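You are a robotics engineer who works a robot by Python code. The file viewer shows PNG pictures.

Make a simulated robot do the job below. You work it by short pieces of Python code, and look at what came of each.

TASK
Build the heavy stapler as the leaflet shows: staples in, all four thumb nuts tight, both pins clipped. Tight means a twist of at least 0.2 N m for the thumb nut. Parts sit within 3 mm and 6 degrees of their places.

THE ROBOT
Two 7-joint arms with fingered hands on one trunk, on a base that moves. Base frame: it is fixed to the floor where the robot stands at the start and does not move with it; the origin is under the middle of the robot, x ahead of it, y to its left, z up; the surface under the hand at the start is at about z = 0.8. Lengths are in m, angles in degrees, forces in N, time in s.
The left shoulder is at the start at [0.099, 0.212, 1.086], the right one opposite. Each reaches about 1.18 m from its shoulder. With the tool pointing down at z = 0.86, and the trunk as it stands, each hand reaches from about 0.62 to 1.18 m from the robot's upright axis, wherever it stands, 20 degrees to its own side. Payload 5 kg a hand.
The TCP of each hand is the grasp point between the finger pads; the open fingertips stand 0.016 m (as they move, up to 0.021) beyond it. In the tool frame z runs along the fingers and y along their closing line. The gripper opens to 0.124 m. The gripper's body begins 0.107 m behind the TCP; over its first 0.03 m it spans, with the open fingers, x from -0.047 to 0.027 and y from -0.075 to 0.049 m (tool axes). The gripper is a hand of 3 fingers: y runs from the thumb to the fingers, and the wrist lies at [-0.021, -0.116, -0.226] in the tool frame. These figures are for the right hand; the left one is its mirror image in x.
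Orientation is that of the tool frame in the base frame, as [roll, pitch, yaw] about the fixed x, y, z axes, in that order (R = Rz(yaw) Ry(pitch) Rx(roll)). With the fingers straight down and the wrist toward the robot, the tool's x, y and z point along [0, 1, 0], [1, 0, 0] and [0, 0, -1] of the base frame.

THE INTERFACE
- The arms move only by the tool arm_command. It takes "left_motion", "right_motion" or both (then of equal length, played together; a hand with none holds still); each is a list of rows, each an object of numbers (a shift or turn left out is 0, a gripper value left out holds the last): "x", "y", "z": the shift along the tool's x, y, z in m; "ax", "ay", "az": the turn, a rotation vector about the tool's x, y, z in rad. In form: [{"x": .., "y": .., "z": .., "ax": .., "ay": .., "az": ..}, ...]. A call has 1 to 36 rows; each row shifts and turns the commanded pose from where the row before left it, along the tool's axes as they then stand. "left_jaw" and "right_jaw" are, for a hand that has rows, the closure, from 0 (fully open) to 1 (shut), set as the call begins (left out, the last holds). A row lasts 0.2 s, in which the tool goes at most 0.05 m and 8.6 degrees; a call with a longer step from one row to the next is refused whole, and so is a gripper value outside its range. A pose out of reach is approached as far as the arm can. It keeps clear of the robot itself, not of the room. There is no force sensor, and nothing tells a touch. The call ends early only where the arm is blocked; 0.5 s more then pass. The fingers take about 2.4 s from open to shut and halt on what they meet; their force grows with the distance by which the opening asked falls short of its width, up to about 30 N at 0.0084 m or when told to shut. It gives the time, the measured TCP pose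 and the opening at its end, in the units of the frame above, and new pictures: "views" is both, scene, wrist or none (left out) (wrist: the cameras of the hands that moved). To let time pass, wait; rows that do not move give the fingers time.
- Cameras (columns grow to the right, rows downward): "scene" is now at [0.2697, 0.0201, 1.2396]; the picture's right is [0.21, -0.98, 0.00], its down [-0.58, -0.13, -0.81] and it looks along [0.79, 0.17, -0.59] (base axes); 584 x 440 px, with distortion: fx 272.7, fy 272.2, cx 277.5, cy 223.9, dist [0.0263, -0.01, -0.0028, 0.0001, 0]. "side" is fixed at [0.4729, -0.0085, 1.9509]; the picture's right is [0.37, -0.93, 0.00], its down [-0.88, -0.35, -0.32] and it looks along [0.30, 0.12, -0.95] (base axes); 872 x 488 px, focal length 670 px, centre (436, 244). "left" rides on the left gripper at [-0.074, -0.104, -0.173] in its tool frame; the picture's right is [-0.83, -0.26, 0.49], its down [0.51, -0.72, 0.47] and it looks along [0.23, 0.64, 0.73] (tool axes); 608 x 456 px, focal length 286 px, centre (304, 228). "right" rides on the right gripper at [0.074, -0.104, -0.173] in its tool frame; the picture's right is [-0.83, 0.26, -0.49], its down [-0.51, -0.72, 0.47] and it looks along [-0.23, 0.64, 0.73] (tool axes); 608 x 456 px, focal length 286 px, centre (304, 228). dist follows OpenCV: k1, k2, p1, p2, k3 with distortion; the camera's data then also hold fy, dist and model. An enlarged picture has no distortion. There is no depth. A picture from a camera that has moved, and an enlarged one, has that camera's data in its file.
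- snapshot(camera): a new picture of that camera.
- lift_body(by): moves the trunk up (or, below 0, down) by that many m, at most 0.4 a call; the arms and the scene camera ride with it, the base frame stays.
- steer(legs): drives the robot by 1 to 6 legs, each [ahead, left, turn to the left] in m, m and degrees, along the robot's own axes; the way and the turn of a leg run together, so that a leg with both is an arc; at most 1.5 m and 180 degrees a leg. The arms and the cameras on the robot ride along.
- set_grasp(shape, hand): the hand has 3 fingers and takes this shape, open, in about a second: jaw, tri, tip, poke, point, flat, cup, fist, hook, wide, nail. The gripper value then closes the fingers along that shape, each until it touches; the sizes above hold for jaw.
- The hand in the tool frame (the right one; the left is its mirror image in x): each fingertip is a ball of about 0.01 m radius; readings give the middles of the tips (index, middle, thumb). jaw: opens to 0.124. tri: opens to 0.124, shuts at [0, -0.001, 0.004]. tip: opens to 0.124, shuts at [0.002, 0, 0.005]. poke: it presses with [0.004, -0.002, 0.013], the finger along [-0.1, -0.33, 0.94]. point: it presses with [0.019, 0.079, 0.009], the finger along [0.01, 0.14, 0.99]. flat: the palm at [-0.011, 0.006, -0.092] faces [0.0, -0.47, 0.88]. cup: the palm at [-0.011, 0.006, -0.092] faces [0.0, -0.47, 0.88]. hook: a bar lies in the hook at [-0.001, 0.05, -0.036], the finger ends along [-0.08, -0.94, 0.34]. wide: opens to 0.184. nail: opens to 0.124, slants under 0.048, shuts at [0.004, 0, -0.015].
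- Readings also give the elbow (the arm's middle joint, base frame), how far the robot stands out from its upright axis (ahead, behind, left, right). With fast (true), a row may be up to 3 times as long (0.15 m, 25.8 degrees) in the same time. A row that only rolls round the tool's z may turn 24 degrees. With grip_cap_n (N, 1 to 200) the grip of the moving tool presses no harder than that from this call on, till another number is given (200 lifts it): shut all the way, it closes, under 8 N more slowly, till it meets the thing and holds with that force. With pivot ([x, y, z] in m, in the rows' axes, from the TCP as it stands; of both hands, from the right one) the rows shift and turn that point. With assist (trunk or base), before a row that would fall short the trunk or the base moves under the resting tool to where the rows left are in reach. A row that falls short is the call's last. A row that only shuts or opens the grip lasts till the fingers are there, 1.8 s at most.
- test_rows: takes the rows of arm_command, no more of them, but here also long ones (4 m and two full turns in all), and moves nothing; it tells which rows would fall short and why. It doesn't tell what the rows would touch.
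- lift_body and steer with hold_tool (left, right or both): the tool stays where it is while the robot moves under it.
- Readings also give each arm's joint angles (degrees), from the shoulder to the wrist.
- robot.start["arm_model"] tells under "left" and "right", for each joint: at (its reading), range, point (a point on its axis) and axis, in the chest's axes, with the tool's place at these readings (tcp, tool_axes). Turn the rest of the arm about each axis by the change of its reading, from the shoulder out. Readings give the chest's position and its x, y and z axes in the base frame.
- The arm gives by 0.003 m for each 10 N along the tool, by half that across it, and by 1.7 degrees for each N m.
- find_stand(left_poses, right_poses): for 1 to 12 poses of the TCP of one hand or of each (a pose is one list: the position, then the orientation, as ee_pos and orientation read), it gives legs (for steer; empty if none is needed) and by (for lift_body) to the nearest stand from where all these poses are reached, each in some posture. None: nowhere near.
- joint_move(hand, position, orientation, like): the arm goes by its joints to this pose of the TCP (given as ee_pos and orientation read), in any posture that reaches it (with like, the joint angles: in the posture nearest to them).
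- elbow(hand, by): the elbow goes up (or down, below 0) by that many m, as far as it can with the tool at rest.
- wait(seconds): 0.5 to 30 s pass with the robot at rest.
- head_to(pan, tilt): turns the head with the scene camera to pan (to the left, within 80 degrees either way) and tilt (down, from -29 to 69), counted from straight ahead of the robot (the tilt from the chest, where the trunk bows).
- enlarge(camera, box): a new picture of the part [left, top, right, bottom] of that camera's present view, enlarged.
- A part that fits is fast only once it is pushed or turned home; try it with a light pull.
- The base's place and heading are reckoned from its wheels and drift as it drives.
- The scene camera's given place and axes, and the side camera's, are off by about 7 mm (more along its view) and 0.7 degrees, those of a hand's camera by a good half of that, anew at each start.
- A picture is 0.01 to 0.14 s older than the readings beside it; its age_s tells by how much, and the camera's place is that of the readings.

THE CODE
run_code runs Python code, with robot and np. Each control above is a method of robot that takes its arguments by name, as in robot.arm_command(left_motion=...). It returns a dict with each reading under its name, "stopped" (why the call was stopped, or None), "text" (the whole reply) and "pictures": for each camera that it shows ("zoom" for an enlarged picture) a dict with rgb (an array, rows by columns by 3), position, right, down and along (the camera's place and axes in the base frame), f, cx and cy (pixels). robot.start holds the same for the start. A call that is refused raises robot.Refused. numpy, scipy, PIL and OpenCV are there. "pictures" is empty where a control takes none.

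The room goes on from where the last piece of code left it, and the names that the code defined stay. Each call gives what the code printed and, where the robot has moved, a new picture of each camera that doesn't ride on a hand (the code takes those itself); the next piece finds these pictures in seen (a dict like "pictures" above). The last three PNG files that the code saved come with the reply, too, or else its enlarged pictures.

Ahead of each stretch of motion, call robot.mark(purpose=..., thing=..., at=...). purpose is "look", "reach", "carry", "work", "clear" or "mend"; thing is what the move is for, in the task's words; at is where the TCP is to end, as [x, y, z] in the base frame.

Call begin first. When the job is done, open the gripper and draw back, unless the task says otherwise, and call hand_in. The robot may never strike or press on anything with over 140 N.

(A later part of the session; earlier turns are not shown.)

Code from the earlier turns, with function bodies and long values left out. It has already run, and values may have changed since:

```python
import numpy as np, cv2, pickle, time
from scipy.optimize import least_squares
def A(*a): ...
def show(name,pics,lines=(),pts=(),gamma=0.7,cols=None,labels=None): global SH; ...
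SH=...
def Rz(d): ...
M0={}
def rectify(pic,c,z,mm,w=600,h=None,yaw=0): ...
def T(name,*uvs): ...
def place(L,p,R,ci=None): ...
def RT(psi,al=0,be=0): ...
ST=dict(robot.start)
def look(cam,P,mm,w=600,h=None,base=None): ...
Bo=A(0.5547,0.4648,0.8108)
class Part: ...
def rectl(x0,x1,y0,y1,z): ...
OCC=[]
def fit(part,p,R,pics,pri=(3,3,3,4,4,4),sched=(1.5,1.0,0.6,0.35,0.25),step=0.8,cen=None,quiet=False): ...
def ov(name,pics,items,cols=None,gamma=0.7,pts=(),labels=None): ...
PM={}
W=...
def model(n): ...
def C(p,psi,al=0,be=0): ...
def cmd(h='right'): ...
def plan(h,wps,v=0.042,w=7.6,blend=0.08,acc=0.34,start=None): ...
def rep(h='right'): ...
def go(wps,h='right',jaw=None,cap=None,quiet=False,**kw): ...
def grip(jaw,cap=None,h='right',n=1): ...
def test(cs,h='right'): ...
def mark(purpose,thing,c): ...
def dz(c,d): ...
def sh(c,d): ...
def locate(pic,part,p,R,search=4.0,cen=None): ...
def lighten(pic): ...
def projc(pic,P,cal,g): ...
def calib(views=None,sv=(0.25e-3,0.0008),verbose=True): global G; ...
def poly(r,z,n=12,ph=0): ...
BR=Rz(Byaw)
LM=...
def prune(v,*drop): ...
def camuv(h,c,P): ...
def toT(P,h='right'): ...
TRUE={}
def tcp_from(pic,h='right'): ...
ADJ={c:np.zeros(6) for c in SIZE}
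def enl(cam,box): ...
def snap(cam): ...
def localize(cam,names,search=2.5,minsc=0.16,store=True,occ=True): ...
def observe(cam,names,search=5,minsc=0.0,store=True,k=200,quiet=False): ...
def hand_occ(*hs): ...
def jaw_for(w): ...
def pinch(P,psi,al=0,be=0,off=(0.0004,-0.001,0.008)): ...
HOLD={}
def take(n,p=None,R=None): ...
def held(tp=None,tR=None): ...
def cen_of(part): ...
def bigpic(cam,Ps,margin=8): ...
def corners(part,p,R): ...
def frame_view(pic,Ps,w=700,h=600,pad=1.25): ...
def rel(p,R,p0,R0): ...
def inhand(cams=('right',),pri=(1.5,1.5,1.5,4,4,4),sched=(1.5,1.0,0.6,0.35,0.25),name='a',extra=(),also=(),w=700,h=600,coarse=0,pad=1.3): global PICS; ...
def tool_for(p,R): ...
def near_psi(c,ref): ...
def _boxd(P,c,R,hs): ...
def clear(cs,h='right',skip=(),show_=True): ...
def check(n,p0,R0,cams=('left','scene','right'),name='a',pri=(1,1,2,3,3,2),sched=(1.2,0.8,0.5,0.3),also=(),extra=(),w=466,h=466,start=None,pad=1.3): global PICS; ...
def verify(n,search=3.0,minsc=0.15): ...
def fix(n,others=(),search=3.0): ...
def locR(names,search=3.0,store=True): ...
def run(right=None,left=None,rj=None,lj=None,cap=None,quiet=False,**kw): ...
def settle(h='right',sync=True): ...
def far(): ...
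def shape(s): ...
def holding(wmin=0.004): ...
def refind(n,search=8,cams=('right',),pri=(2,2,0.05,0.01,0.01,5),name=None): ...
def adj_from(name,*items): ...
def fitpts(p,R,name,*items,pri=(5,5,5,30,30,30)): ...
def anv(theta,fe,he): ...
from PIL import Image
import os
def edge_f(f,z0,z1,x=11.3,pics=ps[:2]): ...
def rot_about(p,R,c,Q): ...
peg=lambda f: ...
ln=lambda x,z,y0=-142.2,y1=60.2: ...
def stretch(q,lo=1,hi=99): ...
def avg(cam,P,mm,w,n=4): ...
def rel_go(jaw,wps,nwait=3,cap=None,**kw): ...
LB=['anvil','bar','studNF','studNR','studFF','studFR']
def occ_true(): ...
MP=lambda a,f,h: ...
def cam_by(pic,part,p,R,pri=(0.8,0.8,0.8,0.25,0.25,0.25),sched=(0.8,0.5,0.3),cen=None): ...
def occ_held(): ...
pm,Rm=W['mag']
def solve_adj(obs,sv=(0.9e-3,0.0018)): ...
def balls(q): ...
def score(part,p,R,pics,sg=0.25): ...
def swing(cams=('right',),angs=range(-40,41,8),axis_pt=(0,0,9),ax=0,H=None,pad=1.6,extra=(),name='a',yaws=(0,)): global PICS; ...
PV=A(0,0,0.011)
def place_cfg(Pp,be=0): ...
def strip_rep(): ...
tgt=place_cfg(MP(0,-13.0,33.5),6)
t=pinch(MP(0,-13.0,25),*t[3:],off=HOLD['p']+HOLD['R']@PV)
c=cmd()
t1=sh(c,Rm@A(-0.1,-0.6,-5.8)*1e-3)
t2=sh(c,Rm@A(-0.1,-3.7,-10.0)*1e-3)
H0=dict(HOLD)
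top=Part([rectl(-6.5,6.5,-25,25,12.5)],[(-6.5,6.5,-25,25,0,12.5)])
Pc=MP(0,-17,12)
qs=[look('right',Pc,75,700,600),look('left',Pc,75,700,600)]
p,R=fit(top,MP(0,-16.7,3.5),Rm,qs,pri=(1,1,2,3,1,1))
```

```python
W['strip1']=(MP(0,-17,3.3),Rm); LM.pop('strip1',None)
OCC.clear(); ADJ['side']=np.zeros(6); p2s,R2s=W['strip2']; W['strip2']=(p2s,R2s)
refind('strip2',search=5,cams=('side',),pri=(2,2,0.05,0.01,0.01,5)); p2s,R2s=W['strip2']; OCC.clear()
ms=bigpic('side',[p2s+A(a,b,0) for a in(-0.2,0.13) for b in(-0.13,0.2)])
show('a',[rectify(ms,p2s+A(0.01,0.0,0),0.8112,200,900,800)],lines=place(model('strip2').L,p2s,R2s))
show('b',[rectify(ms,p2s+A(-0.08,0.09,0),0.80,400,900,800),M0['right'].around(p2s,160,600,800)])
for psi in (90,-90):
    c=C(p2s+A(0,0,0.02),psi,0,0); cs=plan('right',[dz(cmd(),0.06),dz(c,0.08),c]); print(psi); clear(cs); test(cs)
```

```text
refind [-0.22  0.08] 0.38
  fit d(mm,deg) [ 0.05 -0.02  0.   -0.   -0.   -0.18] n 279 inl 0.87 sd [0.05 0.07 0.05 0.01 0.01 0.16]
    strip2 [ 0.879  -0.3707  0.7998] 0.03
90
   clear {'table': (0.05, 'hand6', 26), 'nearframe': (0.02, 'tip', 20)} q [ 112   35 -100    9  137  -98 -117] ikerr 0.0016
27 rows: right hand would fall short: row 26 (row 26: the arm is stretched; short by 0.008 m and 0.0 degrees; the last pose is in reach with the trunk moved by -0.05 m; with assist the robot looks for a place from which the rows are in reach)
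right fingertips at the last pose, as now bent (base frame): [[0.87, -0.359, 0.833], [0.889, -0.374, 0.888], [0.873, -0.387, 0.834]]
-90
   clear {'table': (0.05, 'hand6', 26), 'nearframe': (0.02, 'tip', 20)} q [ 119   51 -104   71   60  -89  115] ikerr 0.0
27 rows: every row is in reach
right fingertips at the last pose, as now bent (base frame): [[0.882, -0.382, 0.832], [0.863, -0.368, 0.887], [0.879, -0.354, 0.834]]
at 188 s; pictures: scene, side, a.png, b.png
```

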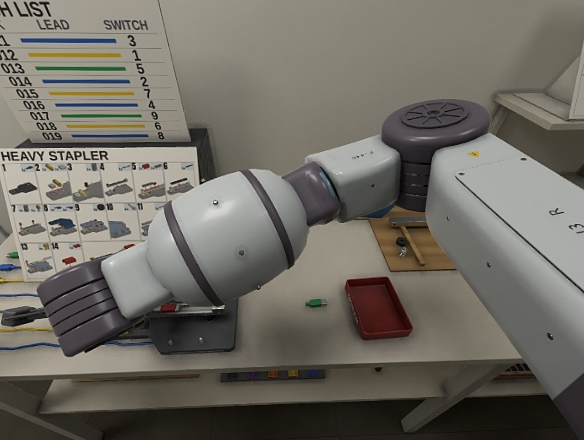

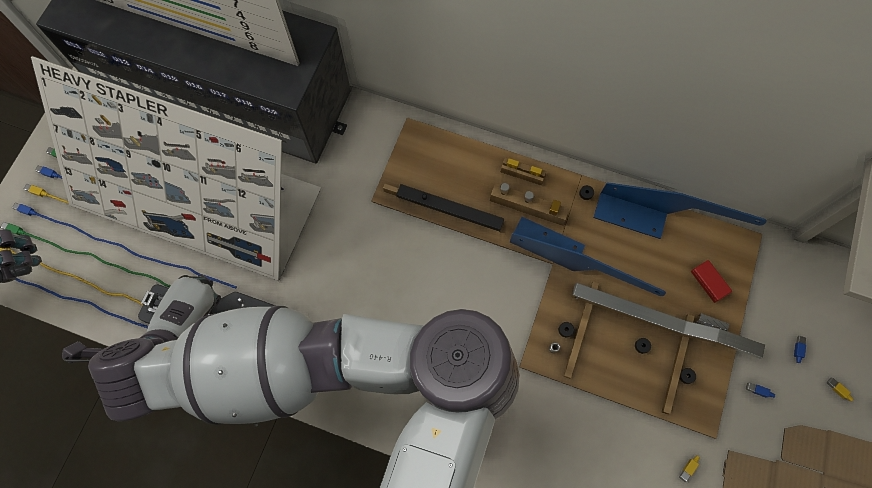

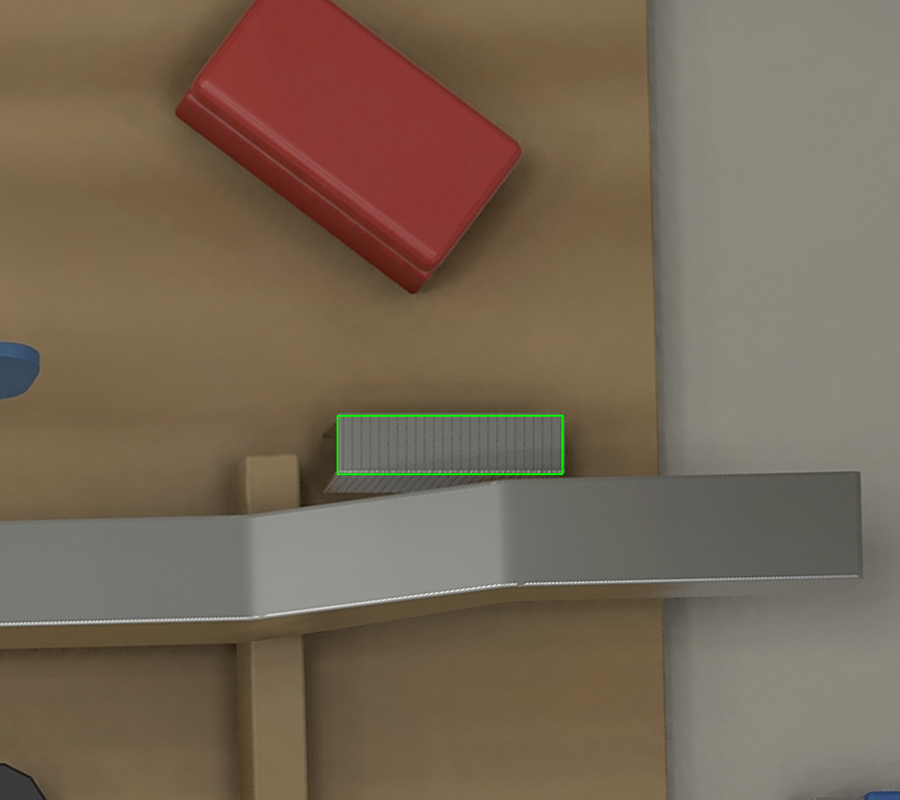

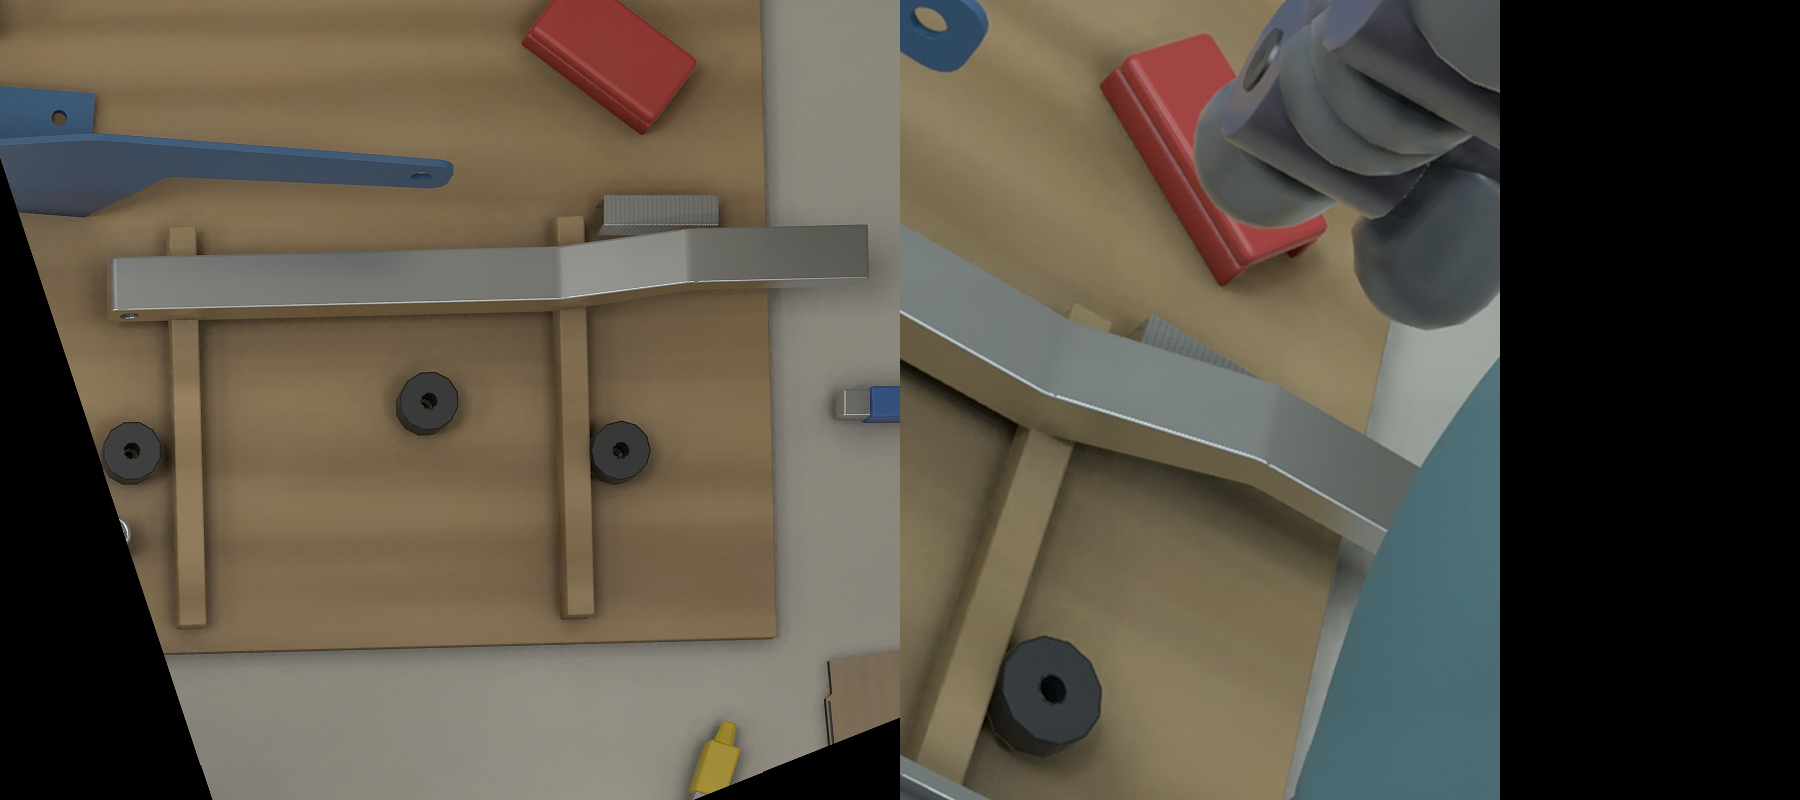

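```python
c0=cmd(); up=C(c0[:3]+A(0.0,-0.012,0.065),0,0,0)
mark('clear','staples',up); rel_go(jaw_for(0.03),[dz(c0,0.02),up],nwait=4,v=0.025,blend=0.015); HOLD.clear()
shape('tri')
far(); c0=cmd()
lev_far=0.8600
hov=C((0.900,-0.380,0.875),-1.0)
wps=[C((0.74,-0.05,0.94),0),C((0.885,-0.345,0.945),-1),hov]
cs=plan('right',wps,v=[0.045,0.045,0.025],blend=[0.1,0.04]); clear(cs); test(cs+[C((0.879,-0.371,0.818),-1)]); print(np.round(np.array(cs)[-10:,:3],3))
Image.new('RGB',(8,8)).save('c.png')
```

```text
right at [0.5595 0.4312 0.9116] [0.1 0.3 0.1] err mm/deg [ 2.3 -1.  -0.   0.1  0.3  0.1] w 0.0308 q [125   3 -98 118  56 -97 116] elb [0.59 0.   1.21] t 191.2
tri [[0.0119, 0.0692, 0.0052], [-0.0128, 0.0638, 0.0067], [0.0016, -0.0712, 0.0033]] 0.1136
   clear {'nearframe': (0.037, 'tip', 18)} q [ 125   65 -105   75   86  -42   15] ikerr 0.0
26 rows: every row is in reach
right fingertips at the last pose, as now bent (base frame): [[0.946, -0.36, 0.814], [0.943, -0.384, 0.813], [0.804, -0.369, 0.816]]
[[ 0.792 -0.155  0.942]
 [ 0.811 -0.194  0.942]
 [ 0.83  -0.234  0.943]
 [ 0.85  -0.273  0.944]
 [ 0.869 -0.312  0.944]
 [ 0.882 -0.339  0.937]
 [ 0.89  -0.356  0.921]
 [ 0.895 -0.368  0.899]
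 [ 0.899 -0.377  0.881]
 [ 0.9   -0.38   0.875]]
at 192 s; pictures: scene, side, c.png
```

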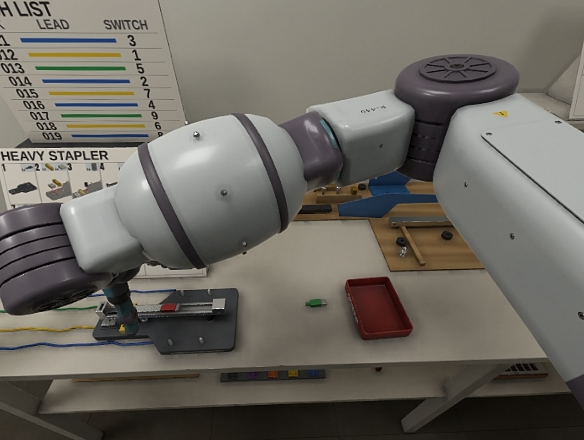

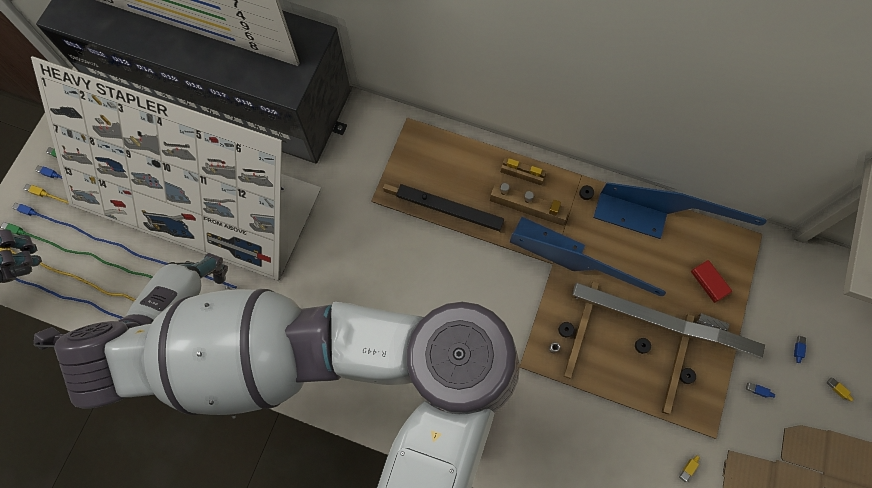

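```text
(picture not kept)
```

```python
mark('reach','staples',hov); run(right=cs,rj=jaw_for(0.020)); print(ST['right_fingertips'])
LM['strip2']=(model('strip2'),*W['strip2'])
pr,lr=locR(['strip2','nutC','nutD','nutB'],search=5); settle(); tp,tR=TRUE['right']
OCC.clear(); localize('scene',LB[1:],store=False,occ=False)
Pk=tp+tR@A(0,-0.02,0.0)
qs=[look('right',Pk,150,700),look('scene',Pk,150,700)]
ov('a',qs,[(model('strip2'),*W['strip2'])],pts=[tp+tR@np.array(t) for t in ST['right_fingertips']])
localize('side',LB[1:],store=False,occ=False)
area=corners(PM['mag'],pm,Rm); qs=[bigpic(c,area) for c in('side','scene')]
W['mag']=fit(PM['mag'],pm,Rm,qs,pri=(1,1,0.01,0.01,0.01,1),sched=(0.8,0.5,0.3),cen=(0,-50,5)); pm,Rm=W['mag']; print(rel(pm,Rm,Bo,BR))
LM['magF']=(LM['magF'][0],pm,Rm); LM['magR']=(LM['magR'][0],pm,Rm)
p,R=fit(top,MP(0,-17,3.3),Rm,qs,pri=(1,1,2,1,0.01,1),sched=(0.6,0.35,0.25)); print('strip',rel(p,R,pm,Rm)); W['strip1']=(p,R)
ov('b',[q.around(MP(0,-5,12),160,1400,450) for q in qs],[(top,p,R)],cols=1); os.remove('c.png')
```

```text
right at [ 0.8995 -0.3808  0.8742] [-0.9 -0.1  0.2] err mm/deg [-0.5 -0.8 -0.8  0.1 -0.1  0.2] w 0.0217 q [ 123   65 -103   74   86  -43   14] elb [ 0.35 -0.43  1.18] t 197.6
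[[0.012, 0.0206, 0.0046], [-0.0116, 0.0202, 0.0054], [-0.0005, -0.0209, 0.0028]]
   right  strip2(-3.02,-1.77|0.30) nutC(-4.07,-1.38|0.46)
   adj right [2.22 1.92 1.36] [-0.06  0.11 -0.06] res {'strip2': 0.02, 'nutC': 0.04}
   true right [ 0.8993 -0.3834  0.8754] [-0.94 -0.17  0.05] true-cmd [-0.66 -3.39  0.37  0.06 -0.17  0.05]
   scene  bar(-0.02,-0.22|0.34) studNF(-0.23,0.07|0.40) studNR(-0.11,0.03|0.47) studFF(-0.09,-0.34|0.49) studFR(-0.01,-0.25|0.53)
   adj scene [ 0.2  -0.22  0.8 ] [-0.05 -0.04 -0.03] res {'bar': 0.14, 'studNF': 0.17, 'studNR': 0.06, 'studFF': 0.12, 'studFR': 0.07}
   side  bar(-0.22,-0.18|0.42) studNF(-0.19,0.24|0.41) studNR(-0.10,0.32|0.47) studFF(0.07,-0.14|0.44) studFR(0.14,-0.10|0.53)
   adj side [-0.56  0.06  1.56] [ 0.01  0.   -0.05] res {'bar': 0.09, 'studNF': 0.19, 'studNR': 0.18, 'studFF': 0.11, 'studFR': 0.14}
  fit d(mm,deg) [ 0.04 -0.07 -0.    0.   -0.   -0.03] n 3577 inl 0.57 sd [0.01 0.03 0.01 0.01 0.01 0.01]
[ 0.74 -0.33 23.42  0.06 -0.   -0.06]
  fit d(mm,deg) [-0.4   0.3   0.29  0.82 -0.    0.26] n 312 inl 0.88 sd [0.05 0.15 0.14 0.38 0.01 0.18]
strip [ -0.39 -16.69   3.59   0.82  -0.03   0.26]
at 198 s; pictures: scene, side, a.png, b.png
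```

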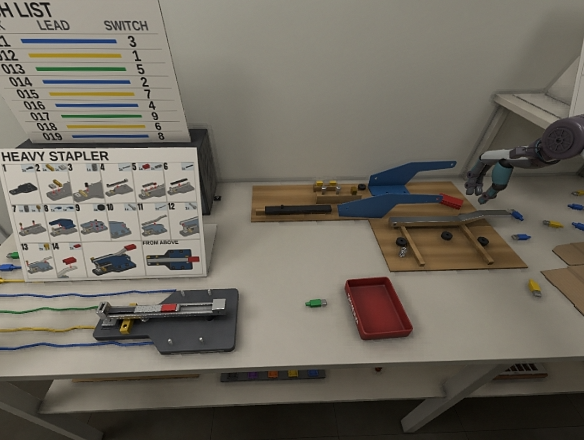

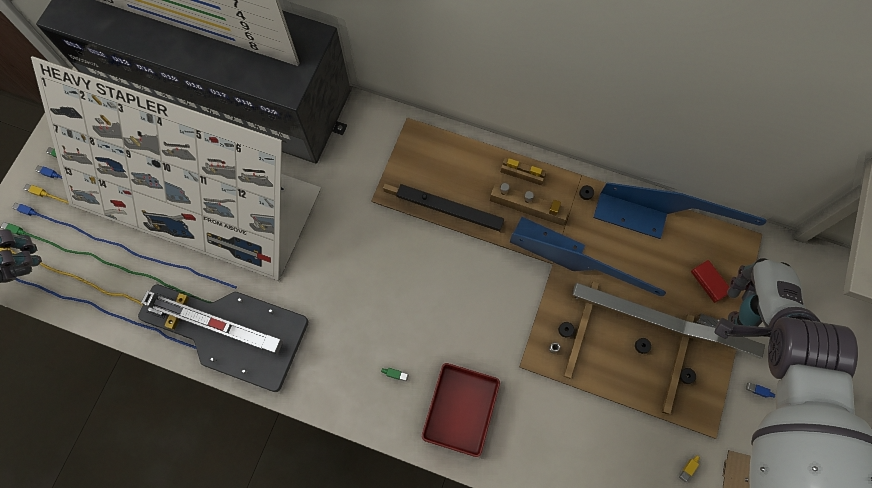

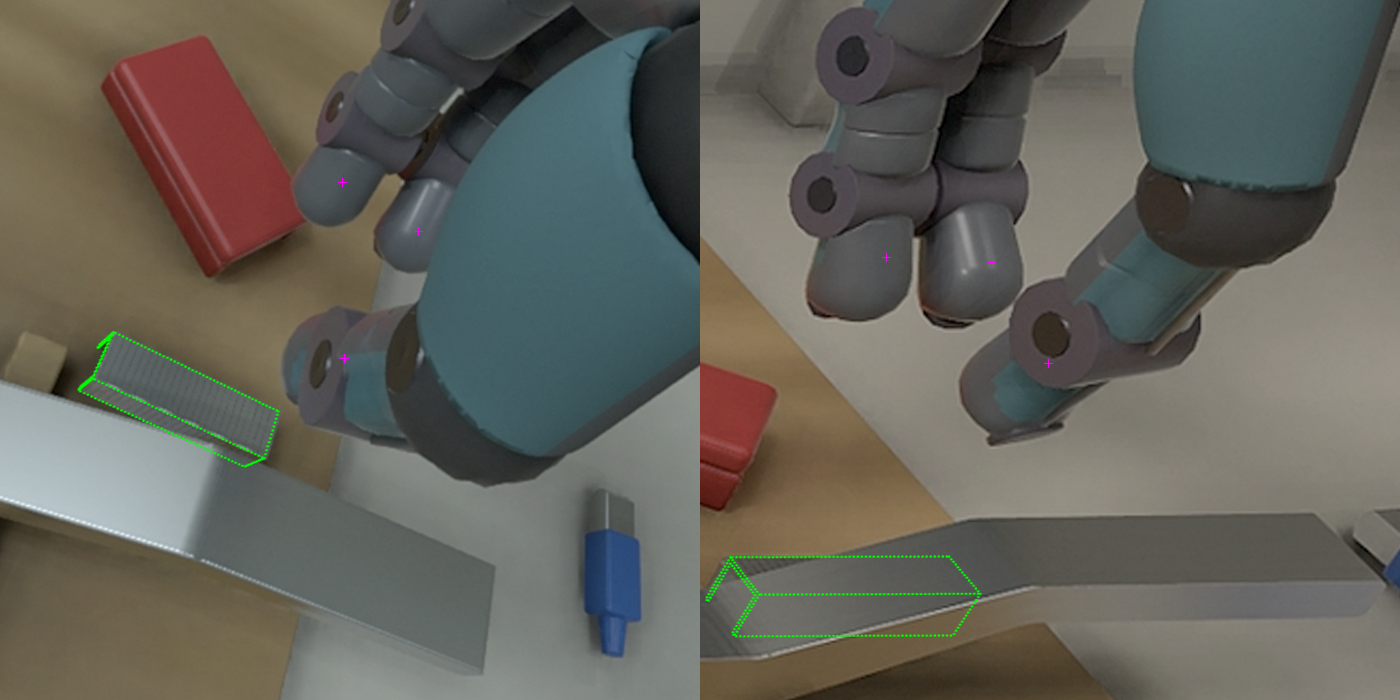

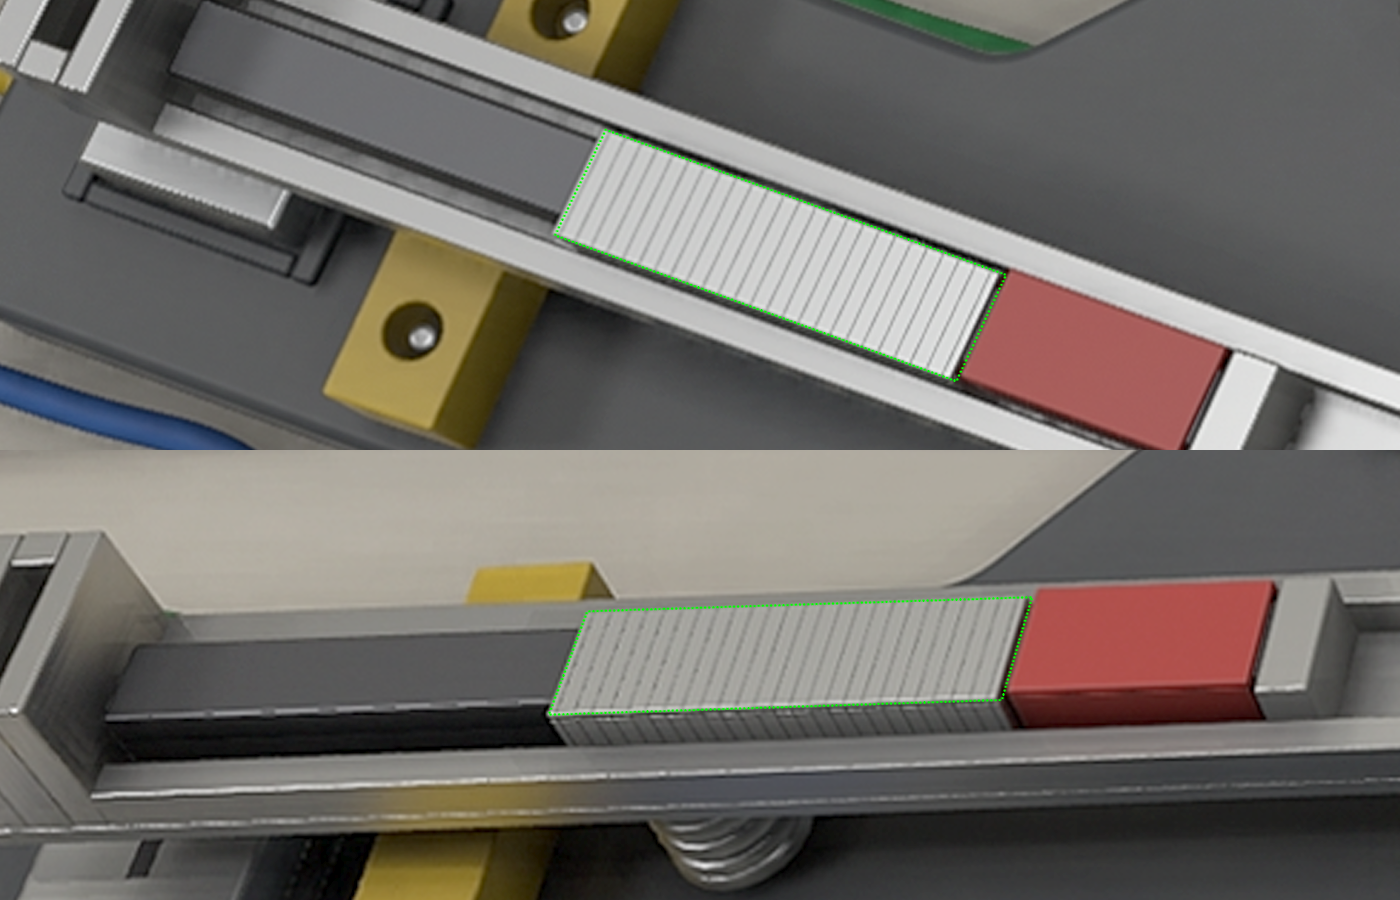

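```python
for nm,v in {'thIP':((320,365),(1050,335)),'thMCP':((403,360),(1167,205)),'idxDIP':((335,107),(821,195)),'idxPIP':((403,8),(853,56))}.items():
    X=T('a',*v); print(nm,np.round((X-tp)@tR*1e3,1))
for nm,v in {'far kink':((219,441),(968,519)),'near kink':((197,557),(1035,587)),'far end':((495,567),(1313,513)),'red corner':((212,277),(737,507))}.items():
    X=T('a',*v); print(nm, SH['a'][0][0].atz(A(*v[0]),0.8448 if 'red' not in nm else 0.7998))
```

```text
tri [ 0.8683 -0.3718  0.8872] [0.91, 0.91]
thIP [ 11.1 -31.3 -11.7]
  tri [ 0.8556 -0.3671  0.9287] [1.14, 1.14]
thMCP [ 15.6 -44.2 -53.2]
  tri [ 0.9343 -0.3615  0.8775] [0.24, 0.24]
idxDIP [22.5 34.6 -2.2]
  tri [ 0.944  -0.3592  0.908 ] [0.08, 0.08]
idxPIP [ 24.9  44.1 -32.7]
  tri [ 0.8615 -0.3721  0.843 ] [0.38, 0.38]
far kink [ 0.8607 -0.3718  0.8448]
  tri [ 0.8386 -0.3749  0.843 ] [1.39, 1.39]
near kink [ 0.8373 -0.3754  0.8448]
  tri [ 0.8619 -0.4481  0.8443] [1.29, 1.29]
far end [ 0.8612 -0.4491  0.8448]
  tri [ 0.9173 -0.3678  0.8012] [0.42, 0.42]
red corner [ 0.9184 -0.368   0.7998]
at 198 s; pictures: none, as the robot has not moved
```

```python
gl=C((0.8497,-0.389,0.8448),1.4)
c0=cmd(); wps=[C((0.853,-0.389,0.876),1.4),gl]
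mark('reach','lever',gl); go(wps,v=[0.016,0.014],blend=0.012,jaw=jaw_for(0.040))
locR(['strip2','nutC','nutD'],search=5); settle(sync=False)
grip(1.0,cap=14); holding(0.012)
show('a',[snap('right'),look('scene',gl[:3],200,608,456)])
```

```text
right at [ 0.8505 -0.3862  0.8444] [1.3 0.2 0.1] err mm/deg [ 0.8  2.8 -0.4 -0.1  0.2  0.1] w 0.0399 q [ 123   71 -106   82   84  -40   14] elb [ 0.3  -0.45  1.18] t 199.2
   right  x-strip2(-1.51,-2.53|0.14) nutC(-1.75,-1.89|0.41) nutD(-1.58,-1.55|0.31)
   adj right [1.12 1.67 0.58] [-0.04  0.04 -0.09] res {'nutC': 0.05, 'nutD': 0.03}
   true right [ 0.8501 -0.3877  0.8433] [ 1.29  0.17 -0.01] true-cmd [ 0.4   1.3  -1.49 -0.11  0.17 -0.01]
right at [ 0.8505 -0.3861  0.8441] [1.3 0.2 0. ] err mm/deg [ 0.8  2.9 -0.7 -0.1  0.2  0. ] w 0.0180 q [ 123   71 -106   82   84  -40   14] elb [ 0.3  -0.45  1.18] t 200.9
   tips [[13.1, 15.4, 4.6], [-13.0, 16.4, 4.9], [0.5, -22.6, 2.8]]
at 201 s; pictures: scene, side, a.png
```

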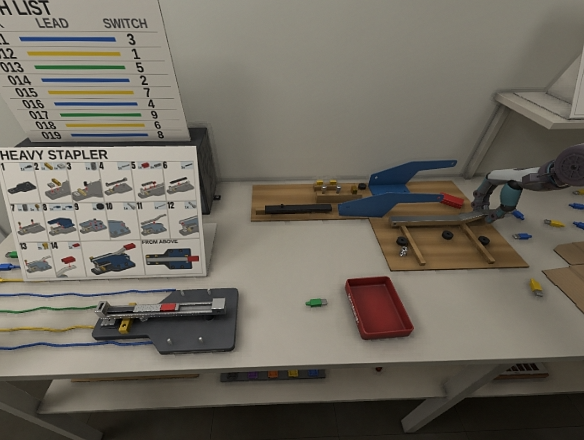

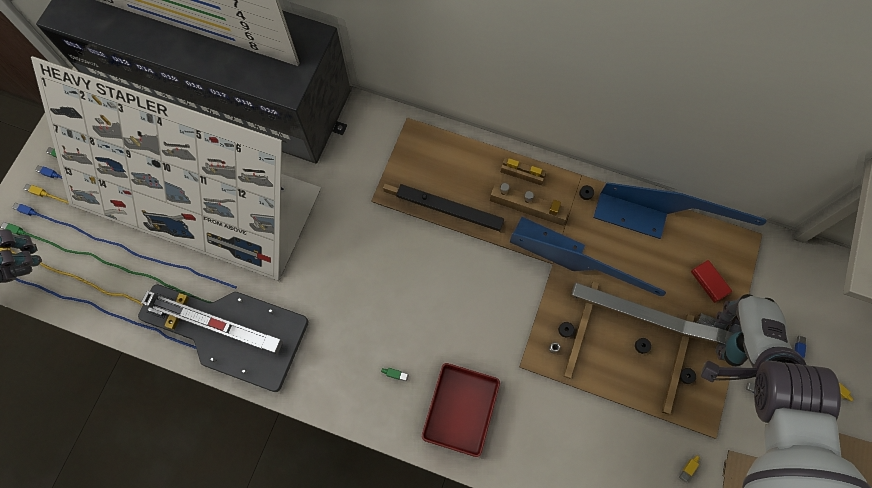

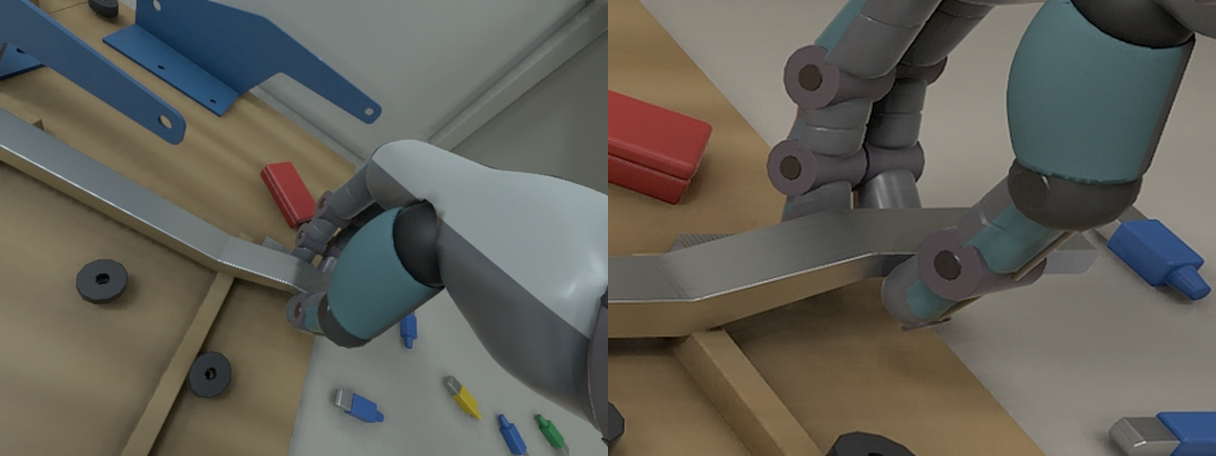

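```python
c0=cmd(); pv=A(0.842,-0.157,0)
def swung(a,h): 
    c=c0.copy(); c[:3]=pv+Rz(a)@(c0[:3]-pv)+A(0,0,h); c[3]+=a; return c
wps=[swung(-0.5,0.0045),swung(-5.5,0.0045),swung(-10.3,0.0045),swung(-10.8,0.0008)]
mark('carry','lever',wps[-1]); go(wps,v=[0.005,0.009,0.009,0.005],blend=0.005)
ms=bigpic('side',[p2s+A(a,b,0) for a in(-0.2,0.13) for b in(-0.13,0.28)])
show('a',[rectify(ms,p2s+A(-0.04,0.09,0),0.827,400,1100,700)],lines=place(model('strip2').L,p2s,R2s))
show('b',[snap('right')])
```

```text
right at [ 0.8087 -0.3853  0.8435] [-9.2  0.3  0.3] err mm/deg [ 2.6  1.1 -2.1  0.2  0.3  0.3] w 0.0174 q [ 122   76 -106   92   68  -43   37] elb [ 0.26 -0.47  1.18] t 202.8
at 203 s; pictures: scene, side, a.png, b.png
```

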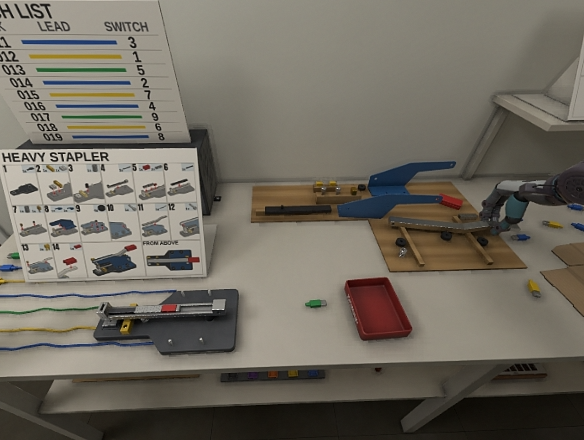

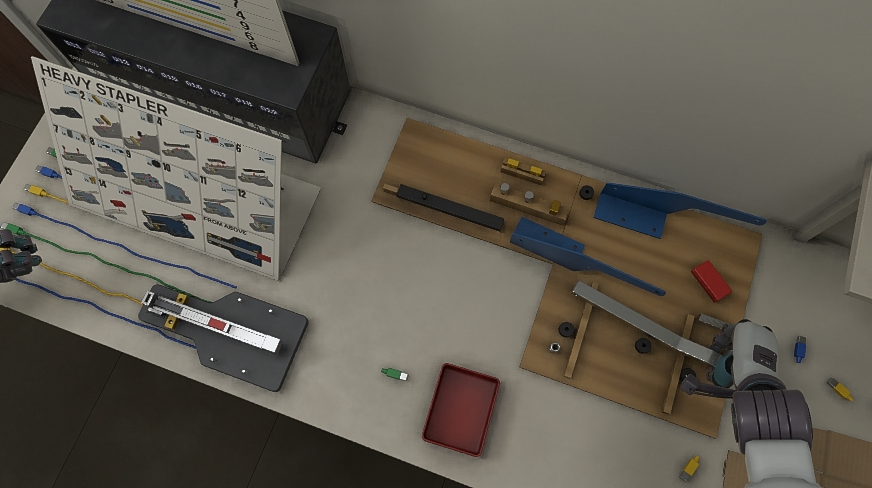

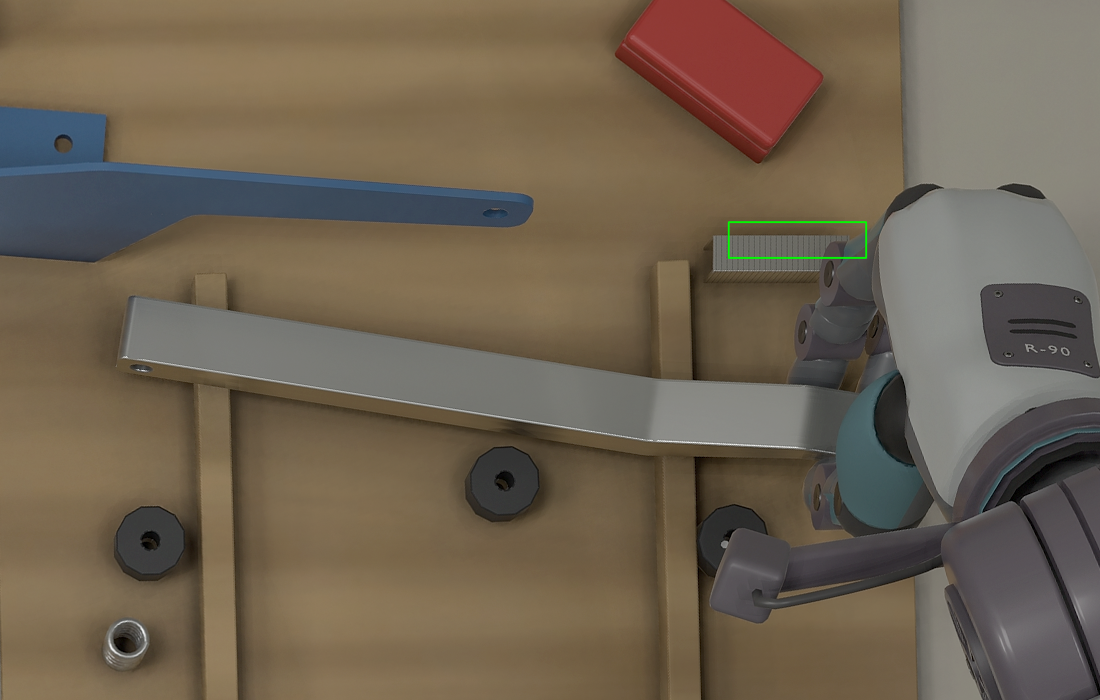

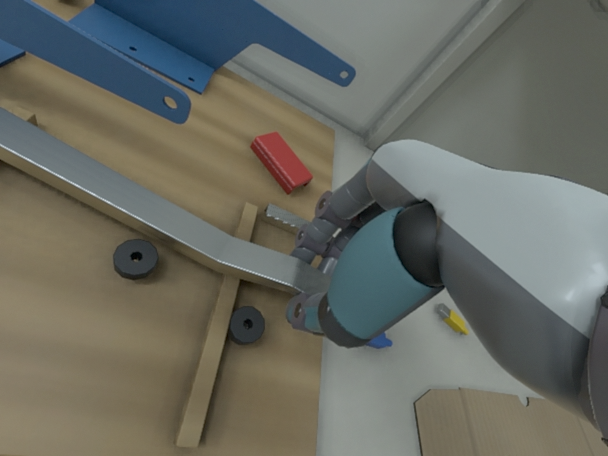

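```python
c0=cmd(); mark('clear','lever',dz(c0,0.026)); rel_go(jaw_for(0.034),[C(c0[:3]+A(0.001,0,0.026),-8)],v=0.016)
hov=C((0.8770,-0.3707,0.838),0.0)
mark('reach','staples',dz(hov,-0.02)); go([C((0.8770,-0.372,0.874),0),hov],v=[0.025,0.014],blend=0.015,jaw=jaw_for(0.0205)); print(ST['right_fingertips'])
pr,lr=locR(['strip2','nutC','nutD'],search=5); settle(); tp,tR=TRUE['right']; occ_true()
Pk=tp+tR@A(0,0.0,0.02); OCC.clear()
qs=[look('right',Pk,150,700),look('scene',Pk,150,700)]
ov('a',qs,[(model('strip2'),*W['strip2'])],pts=[A(0.9165,-0.3667,0.8165)])
```

```text
right at [ 0.809  -0.3827  0.8701] [-8.1  0.4 -0. ] err mm/deg [ 1.9  3.7 -1.5 -0.1  0.4 -0. ] w 0.0343 q [ 124   76 -104   92   70  -46   34] elb [ 0.26 -0.47  1.18] t 205.4
right at [ 0.8773 -0.3687  0.8357] [0.2 0.4 0.1] err mm/deg [ 0.3  2.  -2.3  0.2  0.4  0.1] w 0.0220 q [ 119   67 -103   79   82  -39   18] elb [ 0.33 -0.44  1.17] t 207.2
[[0.012, 0.0197, 0.0053], [-0.0133, 0.0199, 0.0047], [0.0003, -0.0216, 0.0032]]
   right  strip2(-1.18,-0.75|0.30) nutC(-1.02,0.02|0.40) nutD(-0.97,0.02|0.23)
   adj right [ 0.81 -0.    0.03] [-0.04  0.08  0.03] res {'strip2': 0.6, 'nutC': 0.07, 'nutD': 0.09}
   true right [ 0.8775 -0.369   0.8356] [0.25 0.34 0.05] true-cmd [ 0.47  1.7  -2.39  0.25  0.34  0.05]
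at 207 s; pictures: scene, side, a.png
```

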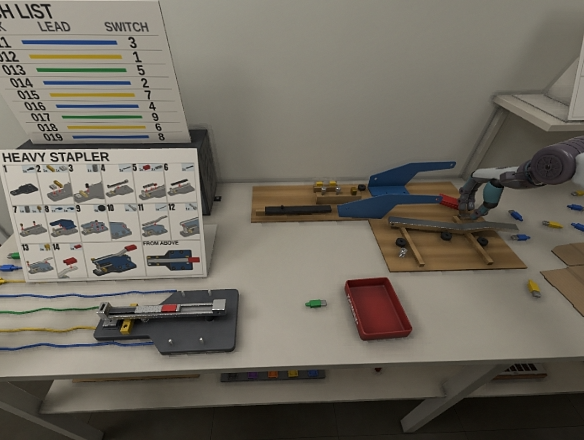

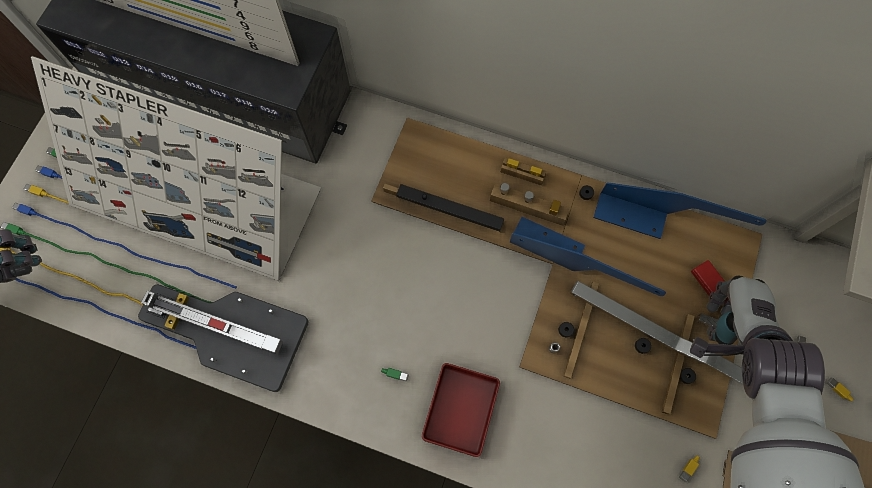

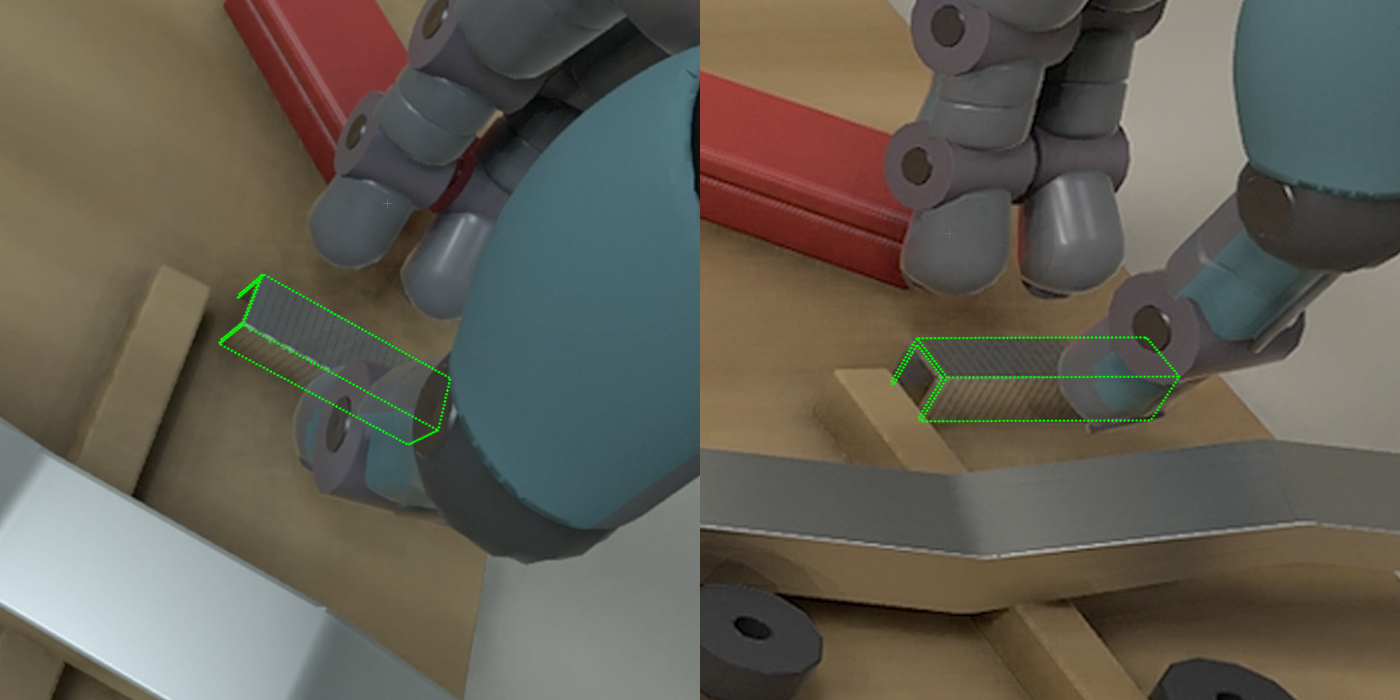

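```python
print('lever far kink',SH['a'][0][0].atz(A(325,608),0.8448))
y=-0.3706
wps=[C((0.8760,y,0.8243),0),C((0.8678,y,0.8235),0),C((0.8712,y,0.8205),0),C((0.8712,y,0.8176),0)]
go(wps,v=[0.006,0.004,0.003,0.002],blend=[0.003,0.001,0.001])
LM.pop('strip2',None); pr,lr=locR(['nutC','nutD'],search=5); settle(sync=False); tp,tR=TRUE['right']
refind('strip2',search=8,pri=(2,2,0.05,0.01,0.01,5)); p2s,R2s=W['strip2']; print('in tool',(p2s-tp)@tR*1e3)
Pk=tp+tR@A(0,0.0,0.01); OCC.clear()
qs=[look('right',Pk,120,700),look('scene',Pk,120,700)]
ov('a',qs,[(model('strip2'),*W['strip2'])],pts=[A(0.9165,-0.3667,0.8165)])
```

```text
lever far kink [ 0.8181 -0.3664  0.8448]
right at [ 0.8716 -0.3698  0.8204] [-0.3 -0.   0.1] err mm/deg [ 0.4  0.8  2.8 -0.3 -0.   0.1] w 0.0223 q [ 118   67 -104   79   81  -38   19] elb [ 0.33 -0.44  1.17] t 208.8
   right  nutC(-2.17,0.00|0.39) nutD(-1.25,0.68|0.30)
   adj right [0.72 0.56 1.72] [-0.    0.05 -0.01] res {'nutC': 0.05, 'nutD': 0.04}
   true right [ 0.8712 -0.3707  0.8206] [-0.3  -0.12  0.12] true-cmd [ 0.04 -0.09  3.   -0.3  -0.12  0.12]
   refind [-1.53  3.72] 0.33
  fit d(mm,deg) [-0.03 -0.3   0.   -0.    0.    0.21] n 201 inl 0.61 sd [0.09 0.08 0.05 0.01 0.01 0.31]
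    strip2 [ 0.8744 -0.3706  0.7998] 0.23
in tool [ 0.0516  3.2215 20.7911]
at 209 s; pictures: scene, side, a.png
```

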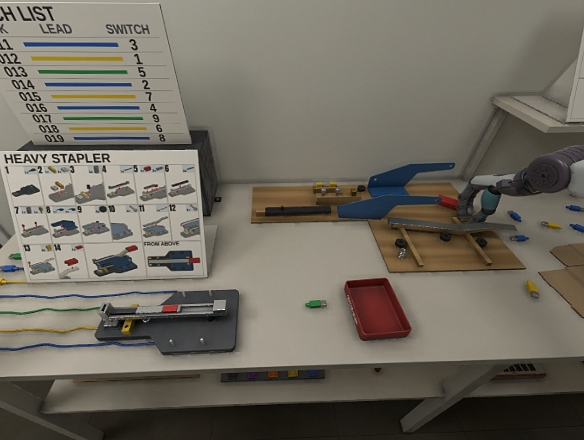

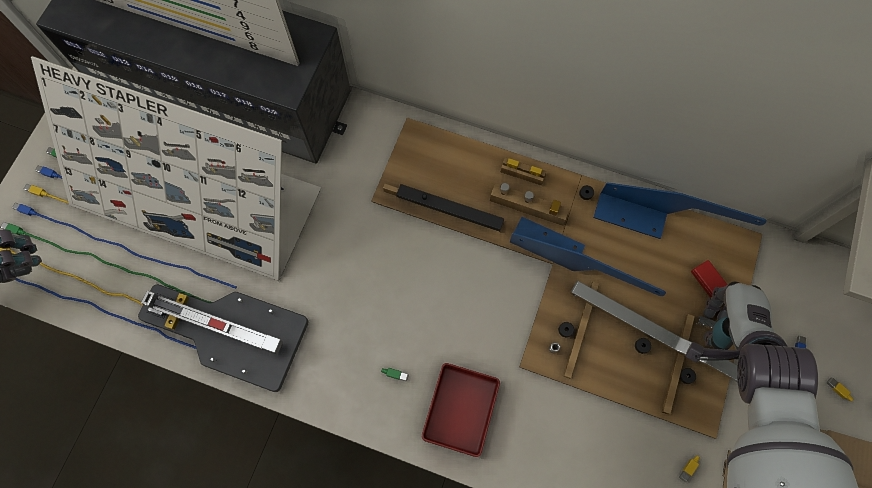

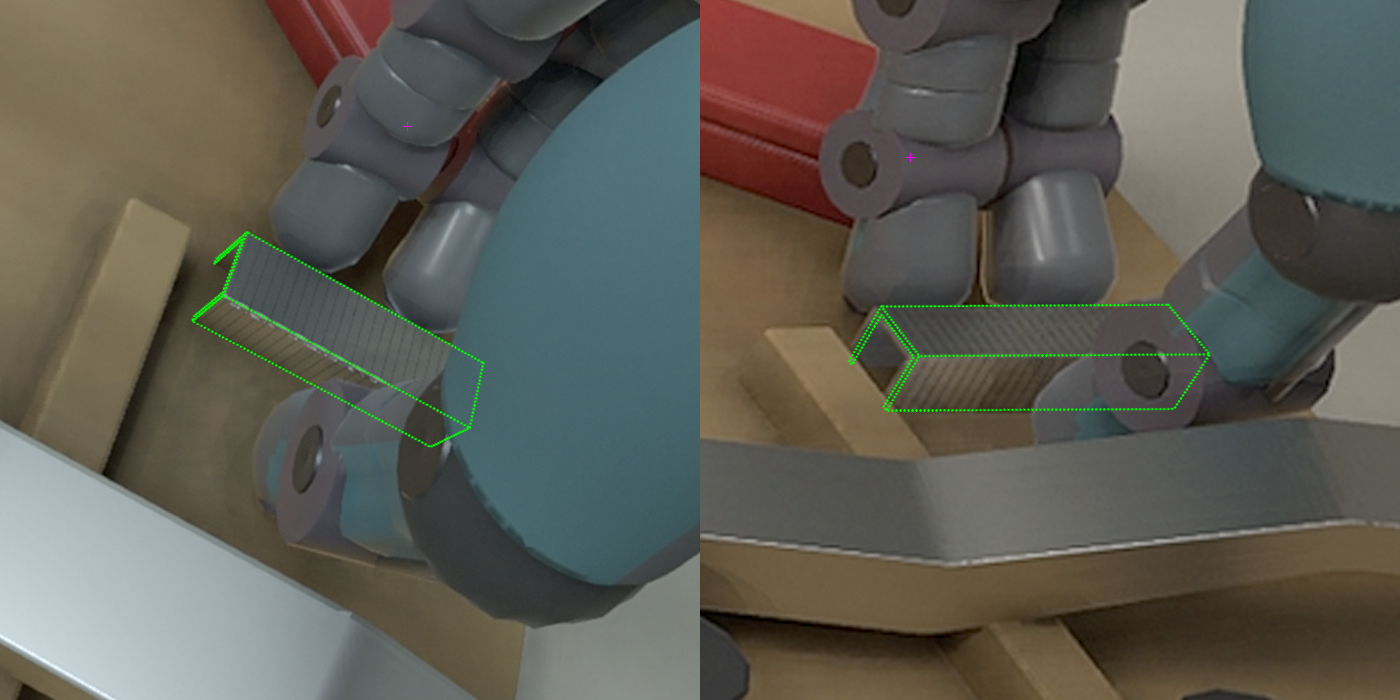

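```python
c=cmd(); c1=dz(c,0.0024); run(right=[c1]*8,rj=1.0,cap=4); print(ST['right_fingertips']); holding(0.002)
pr,lr=locR(['nutC','nutD'],search=5); settle(sync=False); tp,tR=TRUE['right']
refind('strip2',search=8,pri=(2,2,0.05,0.01,0.01,5)); take('strip2'); H0=dict(HOLD); print('in tool',HOLD['p']*1e3)
q0=look('right',held()[0],80,700)
t=C((0.8795,-0.399,c1[2]+0.007),0)
mark('carry','staples',t); go([sh(c1,A(0,-0.004,0.007)),sh(c1,A(0.002,-0.018,0.007)),t],v=0.006,blend=0.006); print(ST['right_fingertips'])
pr,lr=locR(['nutC','nutD'],search=5); settle(sync=False)
p,R=inhand(cams=('right',),pri=(1,1,2,3,3,3),pad=1.5,name='b'); print(rel(HOLD['p'],HOLD['R'],H0['p'],H0['R']))
q1=look('right',TRUE['right'][0]+TRUE['right'][1]@H0['p'],80,700); show('a',[q0,q1])
```

```text
right at [ 0.8718 -0.3699  0.8208] [-0.4 -0.   0.1] err mm/deg [ 0.6  0.7  0.8 -0.4 -0.   0.1] w 0.0091 q [ 118   67 -104   79   81  -38   19] elb [ 0.33 -0.44  1.17] t 210.5
[[0.0115, 0.0116, 0.0052], [-0.0114, 0.0143, 0.0059], [0.0003, -0.0169, 0.0026]]
   right  nutC(-2.21,-0.01|0.39) nutD(-1.32,0.63|0.28)
   adj right [0.79 0.56 1.66] [-0.    0.06 -0.01] res {'nutC': 0.05, 'nutD': 0.03}
   true right [ 0.8714 -0.3709  0.8211] [-0.34 -0.13  0.06] true-cmd [ 0.16 -0.28  1.06 -0.34 -0.13  0.06]
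   refind [-0.83  3.66] 0.22
  fit d(mm,deg) [ 0.92 -0.25  0.   -0.    0.    2.16] n 152 inl 0.54 sd [0.16 0.09 0.05 0.01 0.01 0.5 ]
    strip2 [ 0.8712 -0.3711  0.7998] 2.39
in tool [-0.2712 -0.0736 21.2553]
right at [ 0.8796 -0.3983  0.8293] [-0.4 -0.1  0.1] err mm/deg [ 0.1  0.7  2.3 -0.4 -0.1  0.1] w 0.0084 q [ 117   67 -102   74   86  -39   12] elb [ 0.33 -0.44  1.17] t 212.1
[[0.0114, 0.0117, 0.0059], [-0.0114, 0.0143, 0.0059], [0.0003, -0.0169, 0.0026]]
   right  nutC(-2.95,-1.10|0.36) nutD(-2.71,-0.40|0.25)
   adj right [1.87 1.07 0.91] [ 0.03  0.02 -0.15] res {'nutC': 0.08, 'nutD': 0.08}
   true right [ 0.8796 -0.3995  0.8291] [-0.25 -0.28 -0.07] true-cmd [ 0.08 -0.47  2.09 -0.25 -0.28 -0.07]
  fit d(mm,deg) [-0.17  0.37  0.39 -1.32  5.66 -0.09] n 157 inl 0.79 sd [0.64 0.31 1.11 0.91 0.81 0.68]
   in tool [-0.19 -1.45 20.79] in base [ 292.5  -875.38   -2.49   -1.22    5.87    0.37]
[-1.37  0.15  0.47 -1.07  5.71 -0.08]
at 212 s; pictures: scene, side, b.png, a.png
```

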